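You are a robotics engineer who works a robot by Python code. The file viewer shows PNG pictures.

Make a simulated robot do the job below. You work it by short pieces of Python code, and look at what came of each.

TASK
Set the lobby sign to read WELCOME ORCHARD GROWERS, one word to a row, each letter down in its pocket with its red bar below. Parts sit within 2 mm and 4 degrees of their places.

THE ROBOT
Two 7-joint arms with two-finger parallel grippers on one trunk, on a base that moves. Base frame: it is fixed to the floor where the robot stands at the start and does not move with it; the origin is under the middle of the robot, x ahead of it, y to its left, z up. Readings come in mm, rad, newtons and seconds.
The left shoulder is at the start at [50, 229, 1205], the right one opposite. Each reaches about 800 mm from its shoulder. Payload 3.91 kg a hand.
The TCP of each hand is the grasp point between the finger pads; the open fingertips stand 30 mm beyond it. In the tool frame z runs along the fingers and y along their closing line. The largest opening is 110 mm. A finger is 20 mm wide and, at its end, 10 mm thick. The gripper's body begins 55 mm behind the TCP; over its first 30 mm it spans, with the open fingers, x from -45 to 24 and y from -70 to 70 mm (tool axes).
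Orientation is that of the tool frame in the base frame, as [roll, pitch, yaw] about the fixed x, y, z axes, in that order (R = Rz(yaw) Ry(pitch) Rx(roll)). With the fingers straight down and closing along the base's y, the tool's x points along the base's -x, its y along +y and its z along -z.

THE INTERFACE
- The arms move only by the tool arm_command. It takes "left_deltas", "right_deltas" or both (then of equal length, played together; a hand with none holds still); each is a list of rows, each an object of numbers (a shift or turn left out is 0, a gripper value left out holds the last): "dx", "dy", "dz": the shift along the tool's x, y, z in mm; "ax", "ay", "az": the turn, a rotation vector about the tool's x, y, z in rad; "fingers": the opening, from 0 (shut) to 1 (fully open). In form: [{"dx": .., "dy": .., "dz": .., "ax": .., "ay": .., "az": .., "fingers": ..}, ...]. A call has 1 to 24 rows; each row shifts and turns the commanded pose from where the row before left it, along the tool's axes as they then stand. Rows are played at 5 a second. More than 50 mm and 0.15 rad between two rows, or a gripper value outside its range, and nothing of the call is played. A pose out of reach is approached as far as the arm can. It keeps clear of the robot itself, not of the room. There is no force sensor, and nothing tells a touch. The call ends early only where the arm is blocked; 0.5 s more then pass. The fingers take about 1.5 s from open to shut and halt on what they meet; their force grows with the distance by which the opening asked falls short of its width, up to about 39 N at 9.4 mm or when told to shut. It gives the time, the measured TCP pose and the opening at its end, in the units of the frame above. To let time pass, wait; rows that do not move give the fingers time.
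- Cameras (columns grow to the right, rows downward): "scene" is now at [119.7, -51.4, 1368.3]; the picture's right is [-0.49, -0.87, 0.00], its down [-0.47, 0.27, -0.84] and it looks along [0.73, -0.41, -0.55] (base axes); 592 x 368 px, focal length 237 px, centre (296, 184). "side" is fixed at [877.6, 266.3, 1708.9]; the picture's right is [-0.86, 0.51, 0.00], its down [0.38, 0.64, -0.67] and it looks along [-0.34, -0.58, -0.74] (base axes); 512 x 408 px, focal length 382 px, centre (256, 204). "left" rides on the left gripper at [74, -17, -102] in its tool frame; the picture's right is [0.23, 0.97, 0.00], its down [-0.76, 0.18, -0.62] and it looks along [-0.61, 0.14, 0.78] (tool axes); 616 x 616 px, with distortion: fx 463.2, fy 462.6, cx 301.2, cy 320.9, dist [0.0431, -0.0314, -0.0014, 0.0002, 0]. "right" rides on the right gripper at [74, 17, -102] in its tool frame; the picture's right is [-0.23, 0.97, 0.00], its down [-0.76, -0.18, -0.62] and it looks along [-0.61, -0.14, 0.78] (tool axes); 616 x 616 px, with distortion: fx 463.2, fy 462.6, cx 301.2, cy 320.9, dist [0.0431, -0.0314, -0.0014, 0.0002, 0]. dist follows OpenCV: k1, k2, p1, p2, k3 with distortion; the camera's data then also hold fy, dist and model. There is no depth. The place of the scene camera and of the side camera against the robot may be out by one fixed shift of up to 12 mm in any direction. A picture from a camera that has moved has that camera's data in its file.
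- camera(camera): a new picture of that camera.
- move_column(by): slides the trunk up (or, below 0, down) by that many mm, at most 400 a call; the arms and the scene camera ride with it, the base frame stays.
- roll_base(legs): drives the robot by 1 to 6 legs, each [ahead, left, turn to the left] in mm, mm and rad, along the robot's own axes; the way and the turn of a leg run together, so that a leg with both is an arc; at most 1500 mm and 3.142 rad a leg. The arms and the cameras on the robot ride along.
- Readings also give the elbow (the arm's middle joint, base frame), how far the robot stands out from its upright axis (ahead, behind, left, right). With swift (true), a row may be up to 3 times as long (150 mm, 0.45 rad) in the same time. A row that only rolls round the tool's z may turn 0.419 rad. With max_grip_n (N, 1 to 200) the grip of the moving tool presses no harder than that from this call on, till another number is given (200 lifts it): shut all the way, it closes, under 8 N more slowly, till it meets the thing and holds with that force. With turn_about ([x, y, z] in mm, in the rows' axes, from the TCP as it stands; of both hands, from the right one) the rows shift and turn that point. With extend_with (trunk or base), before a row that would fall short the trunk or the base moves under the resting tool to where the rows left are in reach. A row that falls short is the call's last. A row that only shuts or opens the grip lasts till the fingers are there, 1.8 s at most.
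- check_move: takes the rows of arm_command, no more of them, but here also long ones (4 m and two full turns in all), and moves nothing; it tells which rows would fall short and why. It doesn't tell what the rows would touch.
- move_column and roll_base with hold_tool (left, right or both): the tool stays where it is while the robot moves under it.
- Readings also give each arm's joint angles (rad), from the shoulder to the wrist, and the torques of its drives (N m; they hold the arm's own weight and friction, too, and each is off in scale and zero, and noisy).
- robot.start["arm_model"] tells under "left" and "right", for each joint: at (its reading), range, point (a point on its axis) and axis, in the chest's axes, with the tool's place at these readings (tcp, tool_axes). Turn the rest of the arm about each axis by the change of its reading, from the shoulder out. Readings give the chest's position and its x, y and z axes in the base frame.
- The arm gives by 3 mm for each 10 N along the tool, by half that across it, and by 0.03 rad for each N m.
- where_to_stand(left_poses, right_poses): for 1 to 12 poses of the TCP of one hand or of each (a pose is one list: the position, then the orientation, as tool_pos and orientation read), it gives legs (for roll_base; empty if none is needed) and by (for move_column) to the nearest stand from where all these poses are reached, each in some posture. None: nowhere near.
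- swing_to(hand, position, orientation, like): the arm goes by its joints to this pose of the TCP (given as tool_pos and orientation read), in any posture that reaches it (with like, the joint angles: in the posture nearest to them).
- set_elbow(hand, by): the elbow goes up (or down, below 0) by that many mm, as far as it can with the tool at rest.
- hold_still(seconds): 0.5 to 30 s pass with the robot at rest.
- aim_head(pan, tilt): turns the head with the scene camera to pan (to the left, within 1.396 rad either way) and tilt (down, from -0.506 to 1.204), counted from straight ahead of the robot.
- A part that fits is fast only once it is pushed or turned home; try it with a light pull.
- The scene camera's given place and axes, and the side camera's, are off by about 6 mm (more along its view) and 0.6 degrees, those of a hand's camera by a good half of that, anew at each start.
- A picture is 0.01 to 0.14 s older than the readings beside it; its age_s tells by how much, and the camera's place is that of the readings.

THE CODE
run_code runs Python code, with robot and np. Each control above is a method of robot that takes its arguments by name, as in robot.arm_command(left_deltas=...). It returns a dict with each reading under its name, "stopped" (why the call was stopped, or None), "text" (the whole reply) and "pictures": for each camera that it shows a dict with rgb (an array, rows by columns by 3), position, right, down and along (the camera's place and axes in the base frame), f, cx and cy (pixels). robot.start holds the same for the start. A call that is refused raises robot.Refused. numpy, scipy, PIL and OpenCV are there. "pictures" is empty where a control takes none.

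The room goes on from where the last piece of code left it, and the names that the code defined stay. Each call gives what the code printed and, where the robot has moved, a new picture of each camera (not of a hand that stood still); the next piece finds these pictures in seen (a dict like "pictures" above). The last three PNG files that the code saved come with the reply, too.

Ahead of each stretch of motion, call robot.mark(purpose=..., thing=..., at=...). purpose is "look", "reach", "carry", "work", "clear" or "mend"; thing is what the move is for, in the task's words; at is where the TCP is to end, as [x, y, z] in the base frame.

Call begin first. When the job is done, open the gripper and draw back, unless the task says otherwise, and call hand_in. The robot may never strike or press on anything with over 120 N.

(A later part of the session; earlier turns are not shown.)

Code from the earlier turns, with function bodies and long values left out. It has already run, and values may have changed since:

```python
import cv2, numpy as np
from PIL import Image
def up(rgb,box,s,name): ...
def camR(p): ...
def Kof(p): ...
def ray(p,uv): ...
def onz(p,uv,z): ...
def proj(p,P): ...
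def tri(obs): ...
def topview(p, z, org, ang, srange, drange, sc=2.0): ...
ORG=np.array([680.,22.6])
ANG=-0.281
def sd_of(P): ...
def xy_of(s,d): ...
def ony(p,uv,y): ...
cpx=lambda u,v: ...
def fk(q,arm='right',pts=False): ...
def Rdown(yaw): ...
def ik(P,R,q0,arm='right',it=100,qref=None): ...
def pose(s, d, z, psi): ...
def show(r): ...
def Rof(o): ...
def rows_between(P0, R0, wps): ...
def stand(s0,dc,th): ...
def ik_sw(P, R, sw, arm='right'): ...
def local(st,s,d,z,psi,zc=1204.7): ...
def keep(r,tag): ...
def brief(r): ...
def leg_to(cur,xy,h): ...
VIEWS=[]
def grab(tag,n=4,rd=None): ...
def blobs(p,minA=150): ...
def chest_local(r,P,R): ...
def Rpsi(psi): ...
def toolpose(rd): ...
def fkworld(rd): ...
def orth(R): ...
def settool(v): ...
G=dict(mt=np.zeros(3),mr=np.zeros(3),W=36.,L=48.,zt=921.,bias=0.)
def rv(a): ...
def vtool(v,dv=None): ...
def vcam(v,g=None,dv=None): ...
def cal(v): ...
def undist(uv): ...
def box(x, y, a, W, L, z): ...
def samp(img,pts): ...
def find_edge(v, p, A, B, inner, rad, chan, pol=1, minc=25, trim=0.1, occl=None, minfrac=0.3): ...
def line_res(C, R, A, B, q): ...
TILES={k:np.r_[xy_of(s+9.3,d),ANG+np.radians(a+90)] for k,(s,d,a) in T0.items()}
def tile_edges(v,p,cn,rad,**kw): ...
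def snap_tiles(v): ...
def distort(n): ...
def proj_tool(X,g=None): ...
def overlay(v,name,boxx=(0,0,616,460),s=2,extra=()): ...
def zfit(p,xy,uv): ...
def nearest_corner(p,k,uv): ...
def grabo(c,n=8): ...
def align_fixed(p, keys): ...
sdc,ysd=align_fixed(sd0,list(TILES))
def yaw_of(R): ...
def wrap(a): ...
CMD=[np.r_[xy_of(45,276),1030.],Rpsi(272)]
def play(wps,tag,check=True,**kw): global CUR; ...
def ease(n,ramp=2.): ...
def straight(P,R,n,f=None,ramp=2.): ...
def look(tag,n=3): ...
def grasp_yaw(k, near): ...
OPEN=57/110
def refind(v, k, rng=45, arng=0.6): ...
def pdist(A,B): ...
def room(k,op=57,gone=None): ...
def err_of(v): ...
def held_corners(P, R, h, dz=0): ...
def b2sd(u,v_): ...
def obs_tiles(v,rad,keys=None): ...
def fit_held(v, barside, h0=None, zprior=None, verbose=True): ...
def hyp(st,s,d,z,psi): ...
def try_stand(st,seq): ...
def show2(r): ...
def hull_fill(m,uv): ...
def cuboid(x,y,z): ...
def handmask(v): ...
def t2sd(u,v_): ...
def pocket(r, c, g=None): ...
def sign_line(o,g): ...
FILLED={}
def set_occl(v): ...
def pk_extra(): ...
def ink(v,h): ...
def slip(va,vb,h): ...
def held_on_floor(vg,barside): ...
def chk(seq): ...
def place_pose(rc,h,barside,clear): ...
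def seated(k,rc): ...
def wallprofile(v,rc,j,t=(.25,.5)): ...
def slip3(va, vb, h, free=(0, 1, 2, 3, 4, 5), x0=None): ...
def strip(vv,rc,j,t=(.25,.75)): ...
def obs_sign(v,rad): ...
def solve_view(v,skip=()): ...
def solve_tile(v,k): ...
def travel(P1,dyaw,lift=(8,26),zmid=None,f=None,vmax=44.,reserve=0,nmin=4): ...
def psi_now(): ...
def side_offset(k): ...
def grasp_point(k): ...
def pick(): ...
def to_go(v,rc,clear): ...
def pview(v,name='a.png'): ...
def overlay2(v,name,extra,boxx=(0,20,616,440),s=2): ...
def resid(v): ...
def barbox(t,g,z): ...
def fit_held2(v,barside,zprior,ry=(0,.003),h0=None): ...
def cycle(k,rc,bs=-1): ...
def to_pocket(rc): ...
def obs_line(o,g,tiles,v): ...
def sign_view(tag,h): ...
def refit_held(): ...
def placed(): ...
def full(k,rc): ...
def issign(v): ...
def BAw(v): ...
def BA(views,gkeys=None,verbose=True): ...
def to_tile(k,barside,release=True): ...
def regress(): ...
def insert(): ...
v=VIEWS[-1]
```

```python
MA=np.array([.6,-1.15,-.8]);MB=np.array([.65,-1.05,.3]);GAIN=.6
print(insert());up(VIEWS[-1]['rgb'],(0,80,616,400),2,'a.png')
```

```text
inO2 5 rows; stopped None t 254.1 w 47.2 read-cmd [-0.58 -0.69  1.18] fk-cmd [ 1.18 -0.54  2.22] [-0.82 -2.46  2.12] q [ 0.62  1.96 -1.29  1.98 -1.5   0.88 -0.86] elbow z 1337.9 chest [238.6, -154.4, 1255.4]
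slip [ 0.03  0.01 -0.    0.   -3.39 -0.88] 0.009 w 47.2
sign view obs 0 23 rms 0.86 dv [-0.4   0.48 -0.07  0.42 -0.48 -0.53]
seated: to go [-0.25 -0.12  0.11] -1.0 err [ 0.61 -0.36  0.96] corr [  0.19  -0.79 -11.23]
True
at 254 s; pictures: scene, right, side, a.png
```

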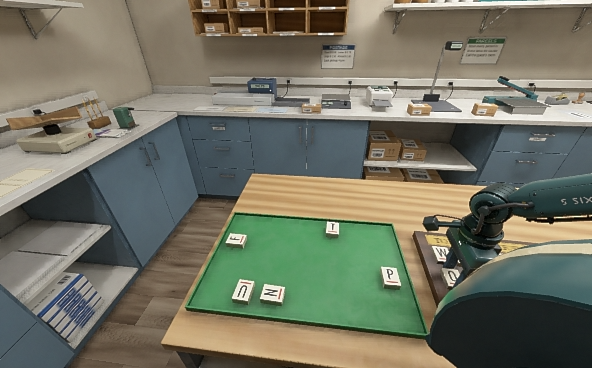

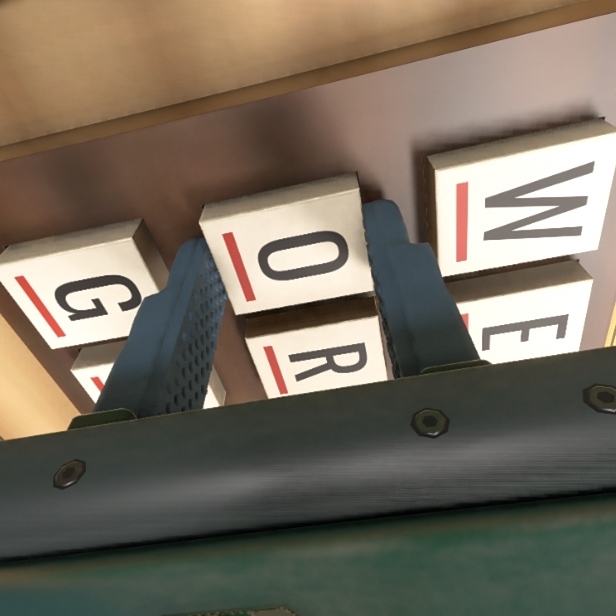

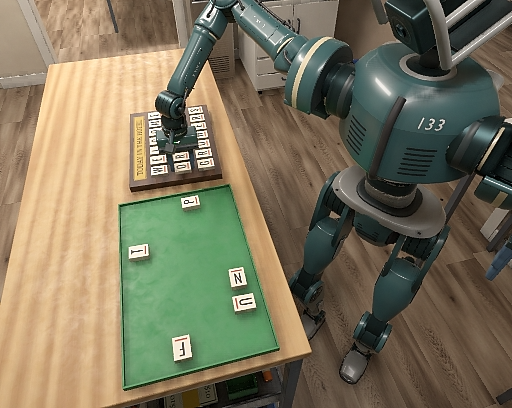

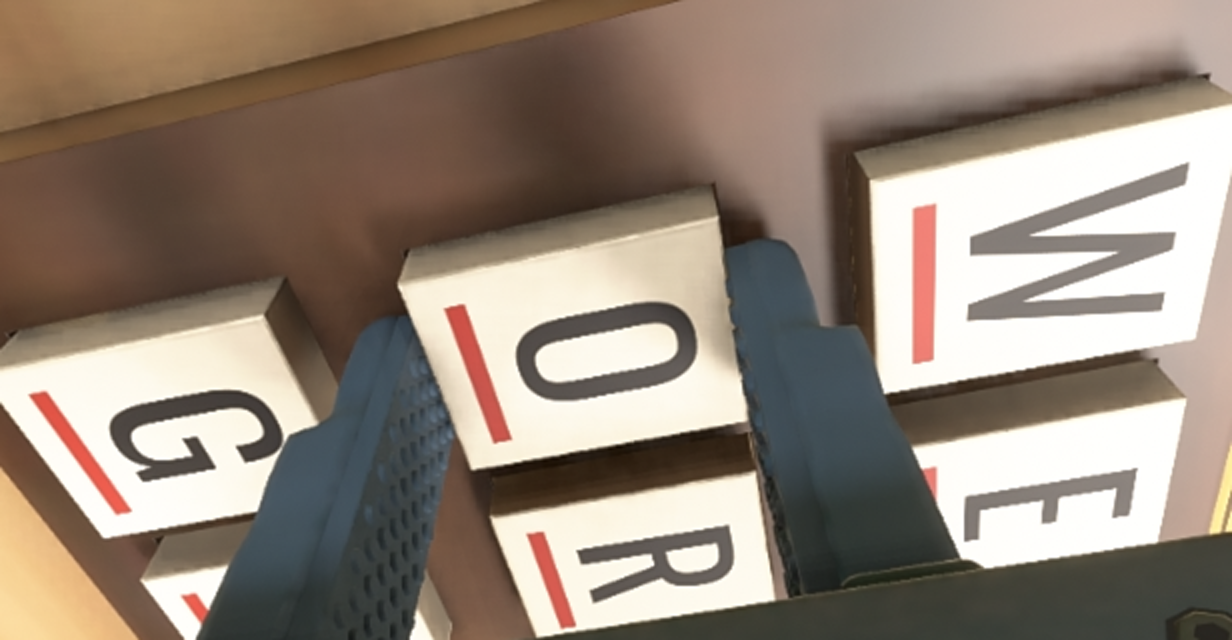

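```python
placed()
P0_,R0_=CMD[0].copy(),CMD[1].copy();Pe=np.r_[xy_of(605,112),1150.]
w=[(P0_,R0_,OPEN),(P0_+[0,0,6],R0_,None),(P0_+[0,0,22],R0_,None)];Ps=w[-1][0]
w+=[(Ps+(Pe-Ps)*u,R0_,1.0) for u in (.15,.33,.52,.7,.85,.95,1.)]
robot.mark(purpose='clear',thing='letter O, the finished sign',at=Pe.tolist())
play(w,'back')
v=look('final',6);pk=[k for k in TILES if k.startswith('p')]
for rad in (5,3): obs_tiles(v,rad,pk);rm=solve_view(v,('pO2',))
print('rms',rm,v['dv'])
for r in (1,2,3):
    for c in range(1,8):
        k=FILLED[(r,c)];t,rm=solve_tile(v,k);old=TILES[k].copy();a=seated(k,(r,c))
        if t is not None: TILES[k]=t;b=seated(k,(r,c));TILES[k]=old
        else: b=None
        print((r,c),k,'before',a,'now',b,'rms',round(rm,1),'edges',sum(o[1]==k for o in v['obs']))
Image.fromarray(topview(cal(v),G['zs']+G['H'],ORG,ANG,(520,940),(-20,290),3)).save('a.png')
sdn=grabo('side');q=dict(sdc);q['rgb']=sdn['rgb'];Image.fromarray(topview(q,925,ORG,ANG,(-50,950),(-100,360),1.5)).save('b.png')
```

```text
back 10 rows; stopped None t 256.7 w 109.9 read-cmd [ 1.47 -0.77 -2.5 ] fk-cmd [ 1.44  0.14 -1.29] [-0.18 -3.72  2.11] q [ 0.78  2.29 -0.95  2.02 -1.14  1.34 -1.06] elbow z 1397.3 chest [238.9, -154.8, 1255.2]
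rms 0.7473283081237633 [-0.42  0.04  0.2   0.    0.   -0.  ]
(1, 1) pW2 before [-0.35  0.05 -0.48] now [-0.36  0.03 -0.45] rms 0.3 edges 3
(1, 2) pE1 before [0.2  0.44 0.18] now [0.21 0.47 0.19] rms 0.2 edges 4
(1, 3) pL before [-0.2  -0.12  0.33] now [-0.18 -0.14  0.15] rms 0.4 edges 4
(1, 4) pC1 before [ 0.04 -0.02 -0.14] now [-0.05  0.03 -0.12] rms 0.3 edges 3
(1, 5) pO1 before [ 0.25  0.32 -0.14] now [ 0.27  0.35 -0.07] rms 0.5 edges 4
(1, 6) pM before [ 0.13 -0.28  0.14] now [ 0.15 -0.29  0.01] rms 0.4 edges 4
(1, 7) pE2 before [-0.46  0.36  0.31] now None rms 99 edges 1
(2, 1) pO2 before [0. 0. 0.] now [-0.14  0.17  0.1 ] rms 0.2 edges 4
(2, 2) pR1 before [-0.26 -0.    0.02] now [-0.23 -0.02 -0.01] rms 0.3 edges 4
(2, 3) pC2 before [-0.25  0.38 -0.13] now [-0.28  0.39 -0.05] rms 0.3 edges 4
(2, 4) pH before [ 0.36  0.32 -0.06] now [ 0.4   0.38 -0.22] rms 0.3 edges 4
(2, 5) pA before [-0.13  0.47  0.07] now [-0.12  0.44  0.16] rms 0.4 edges 4
(2, 6) pR2 before [0.06 0.18 0.04] now [-0.03  0.14  0.25] rms 0.3 edges 4
(2, 7) pD before [-0.16  0.52  0.18] now None rms 99 edges 1
(3, 1) pG before [ 0.23 -0.43  0.1 ] now [ 0.4  -0.43  0.13] rms 0.5 edges 4
(3, 2) pR3 before [ 0.63  0.47 -0.08] now [0.49 0.47 0.09] rms 0.5 edges 4
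(3, 3) pO3 before [-0.08 -0.11 -0.42] now [-0.22 -0.09 -0.24] rms 0.4 edges 4
(3, 4) pW1 before [ 0.43  0.41 -0.21] now [ 0.44  0.41 -0.1 ] rms 0.6 edges 4
(3, 5) pE3 before [ 0.4  -0.5   0.14] now [ 0.42 -0.52  0.38] rms 0.6 edges 4
(3, 6) pR4 before [ 0.48 -0.35  0.13] now [ 0.55 -0.38  0.27] rms 0.5 edges 4
(3, 7) pS before [ 0.37  0.34 -0.18] now None rms 99 edges 1
at 257 s; pictures: scene, right, side, a.png, b.png
```

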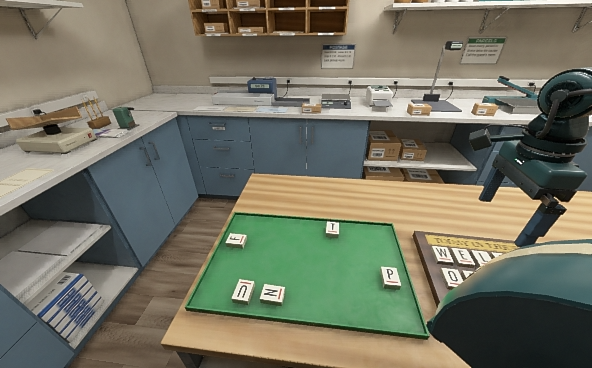

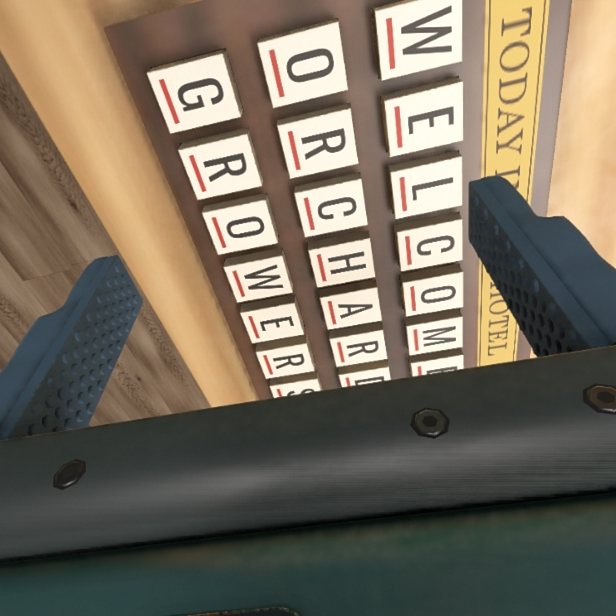

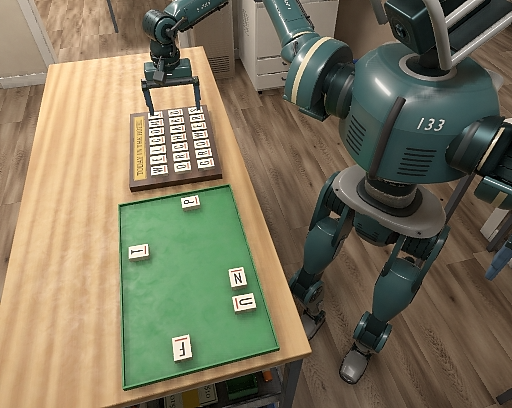

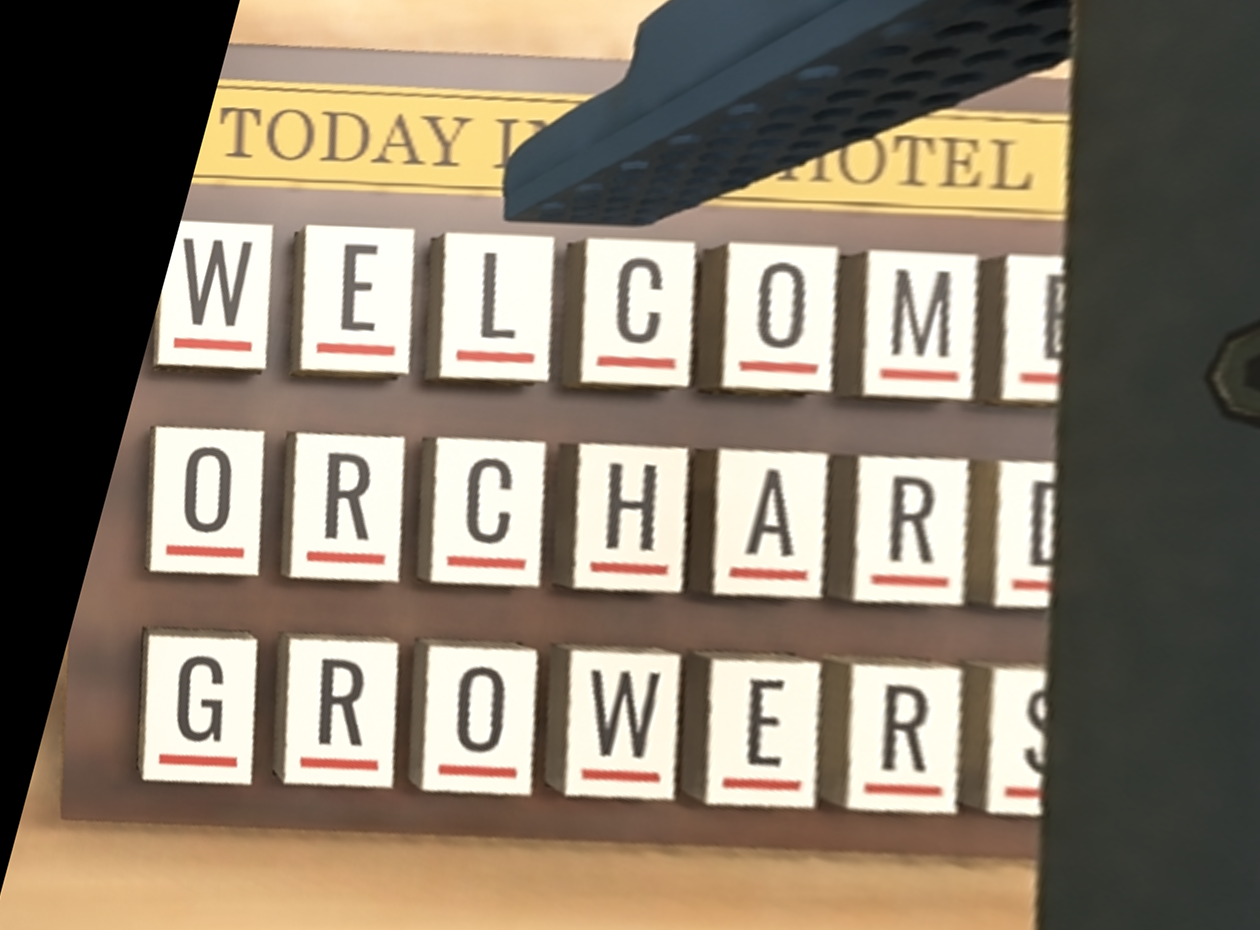

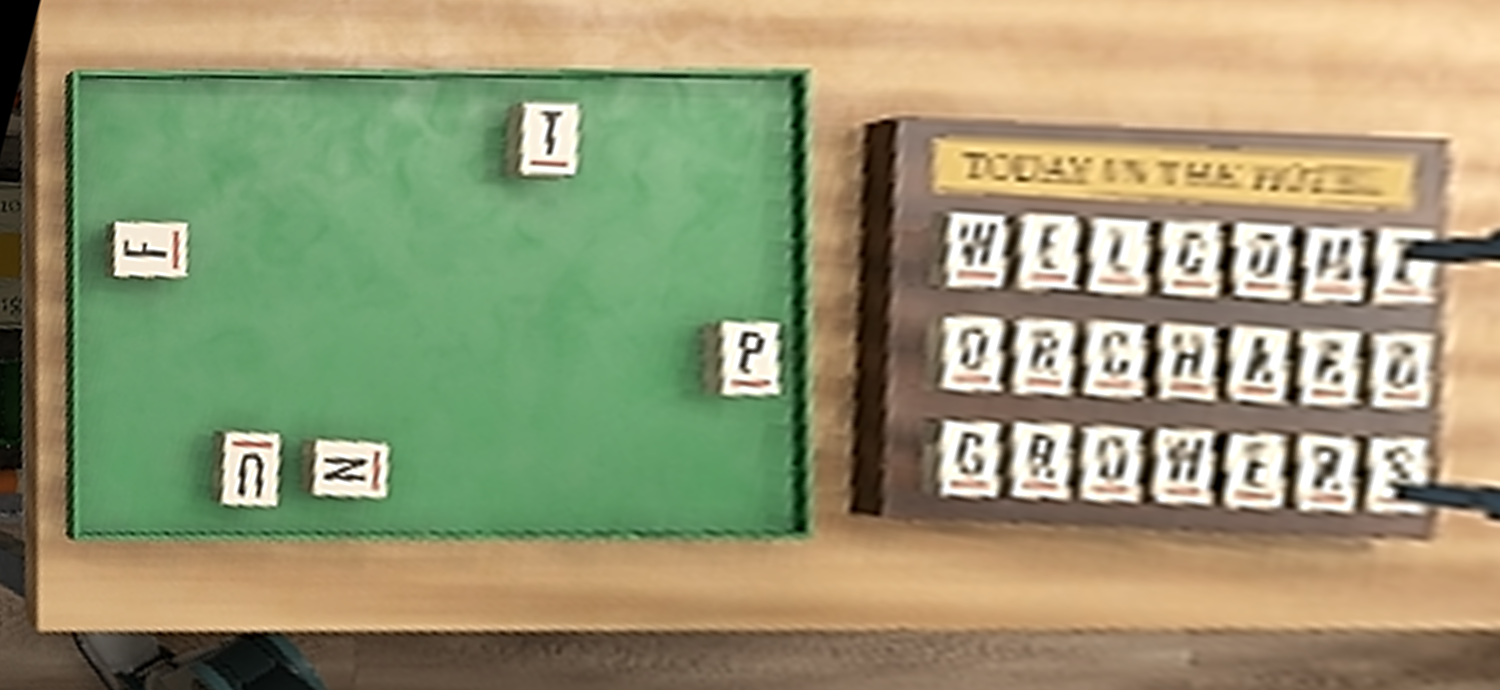

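Request:
hand_in()

```text
Handed in.
```

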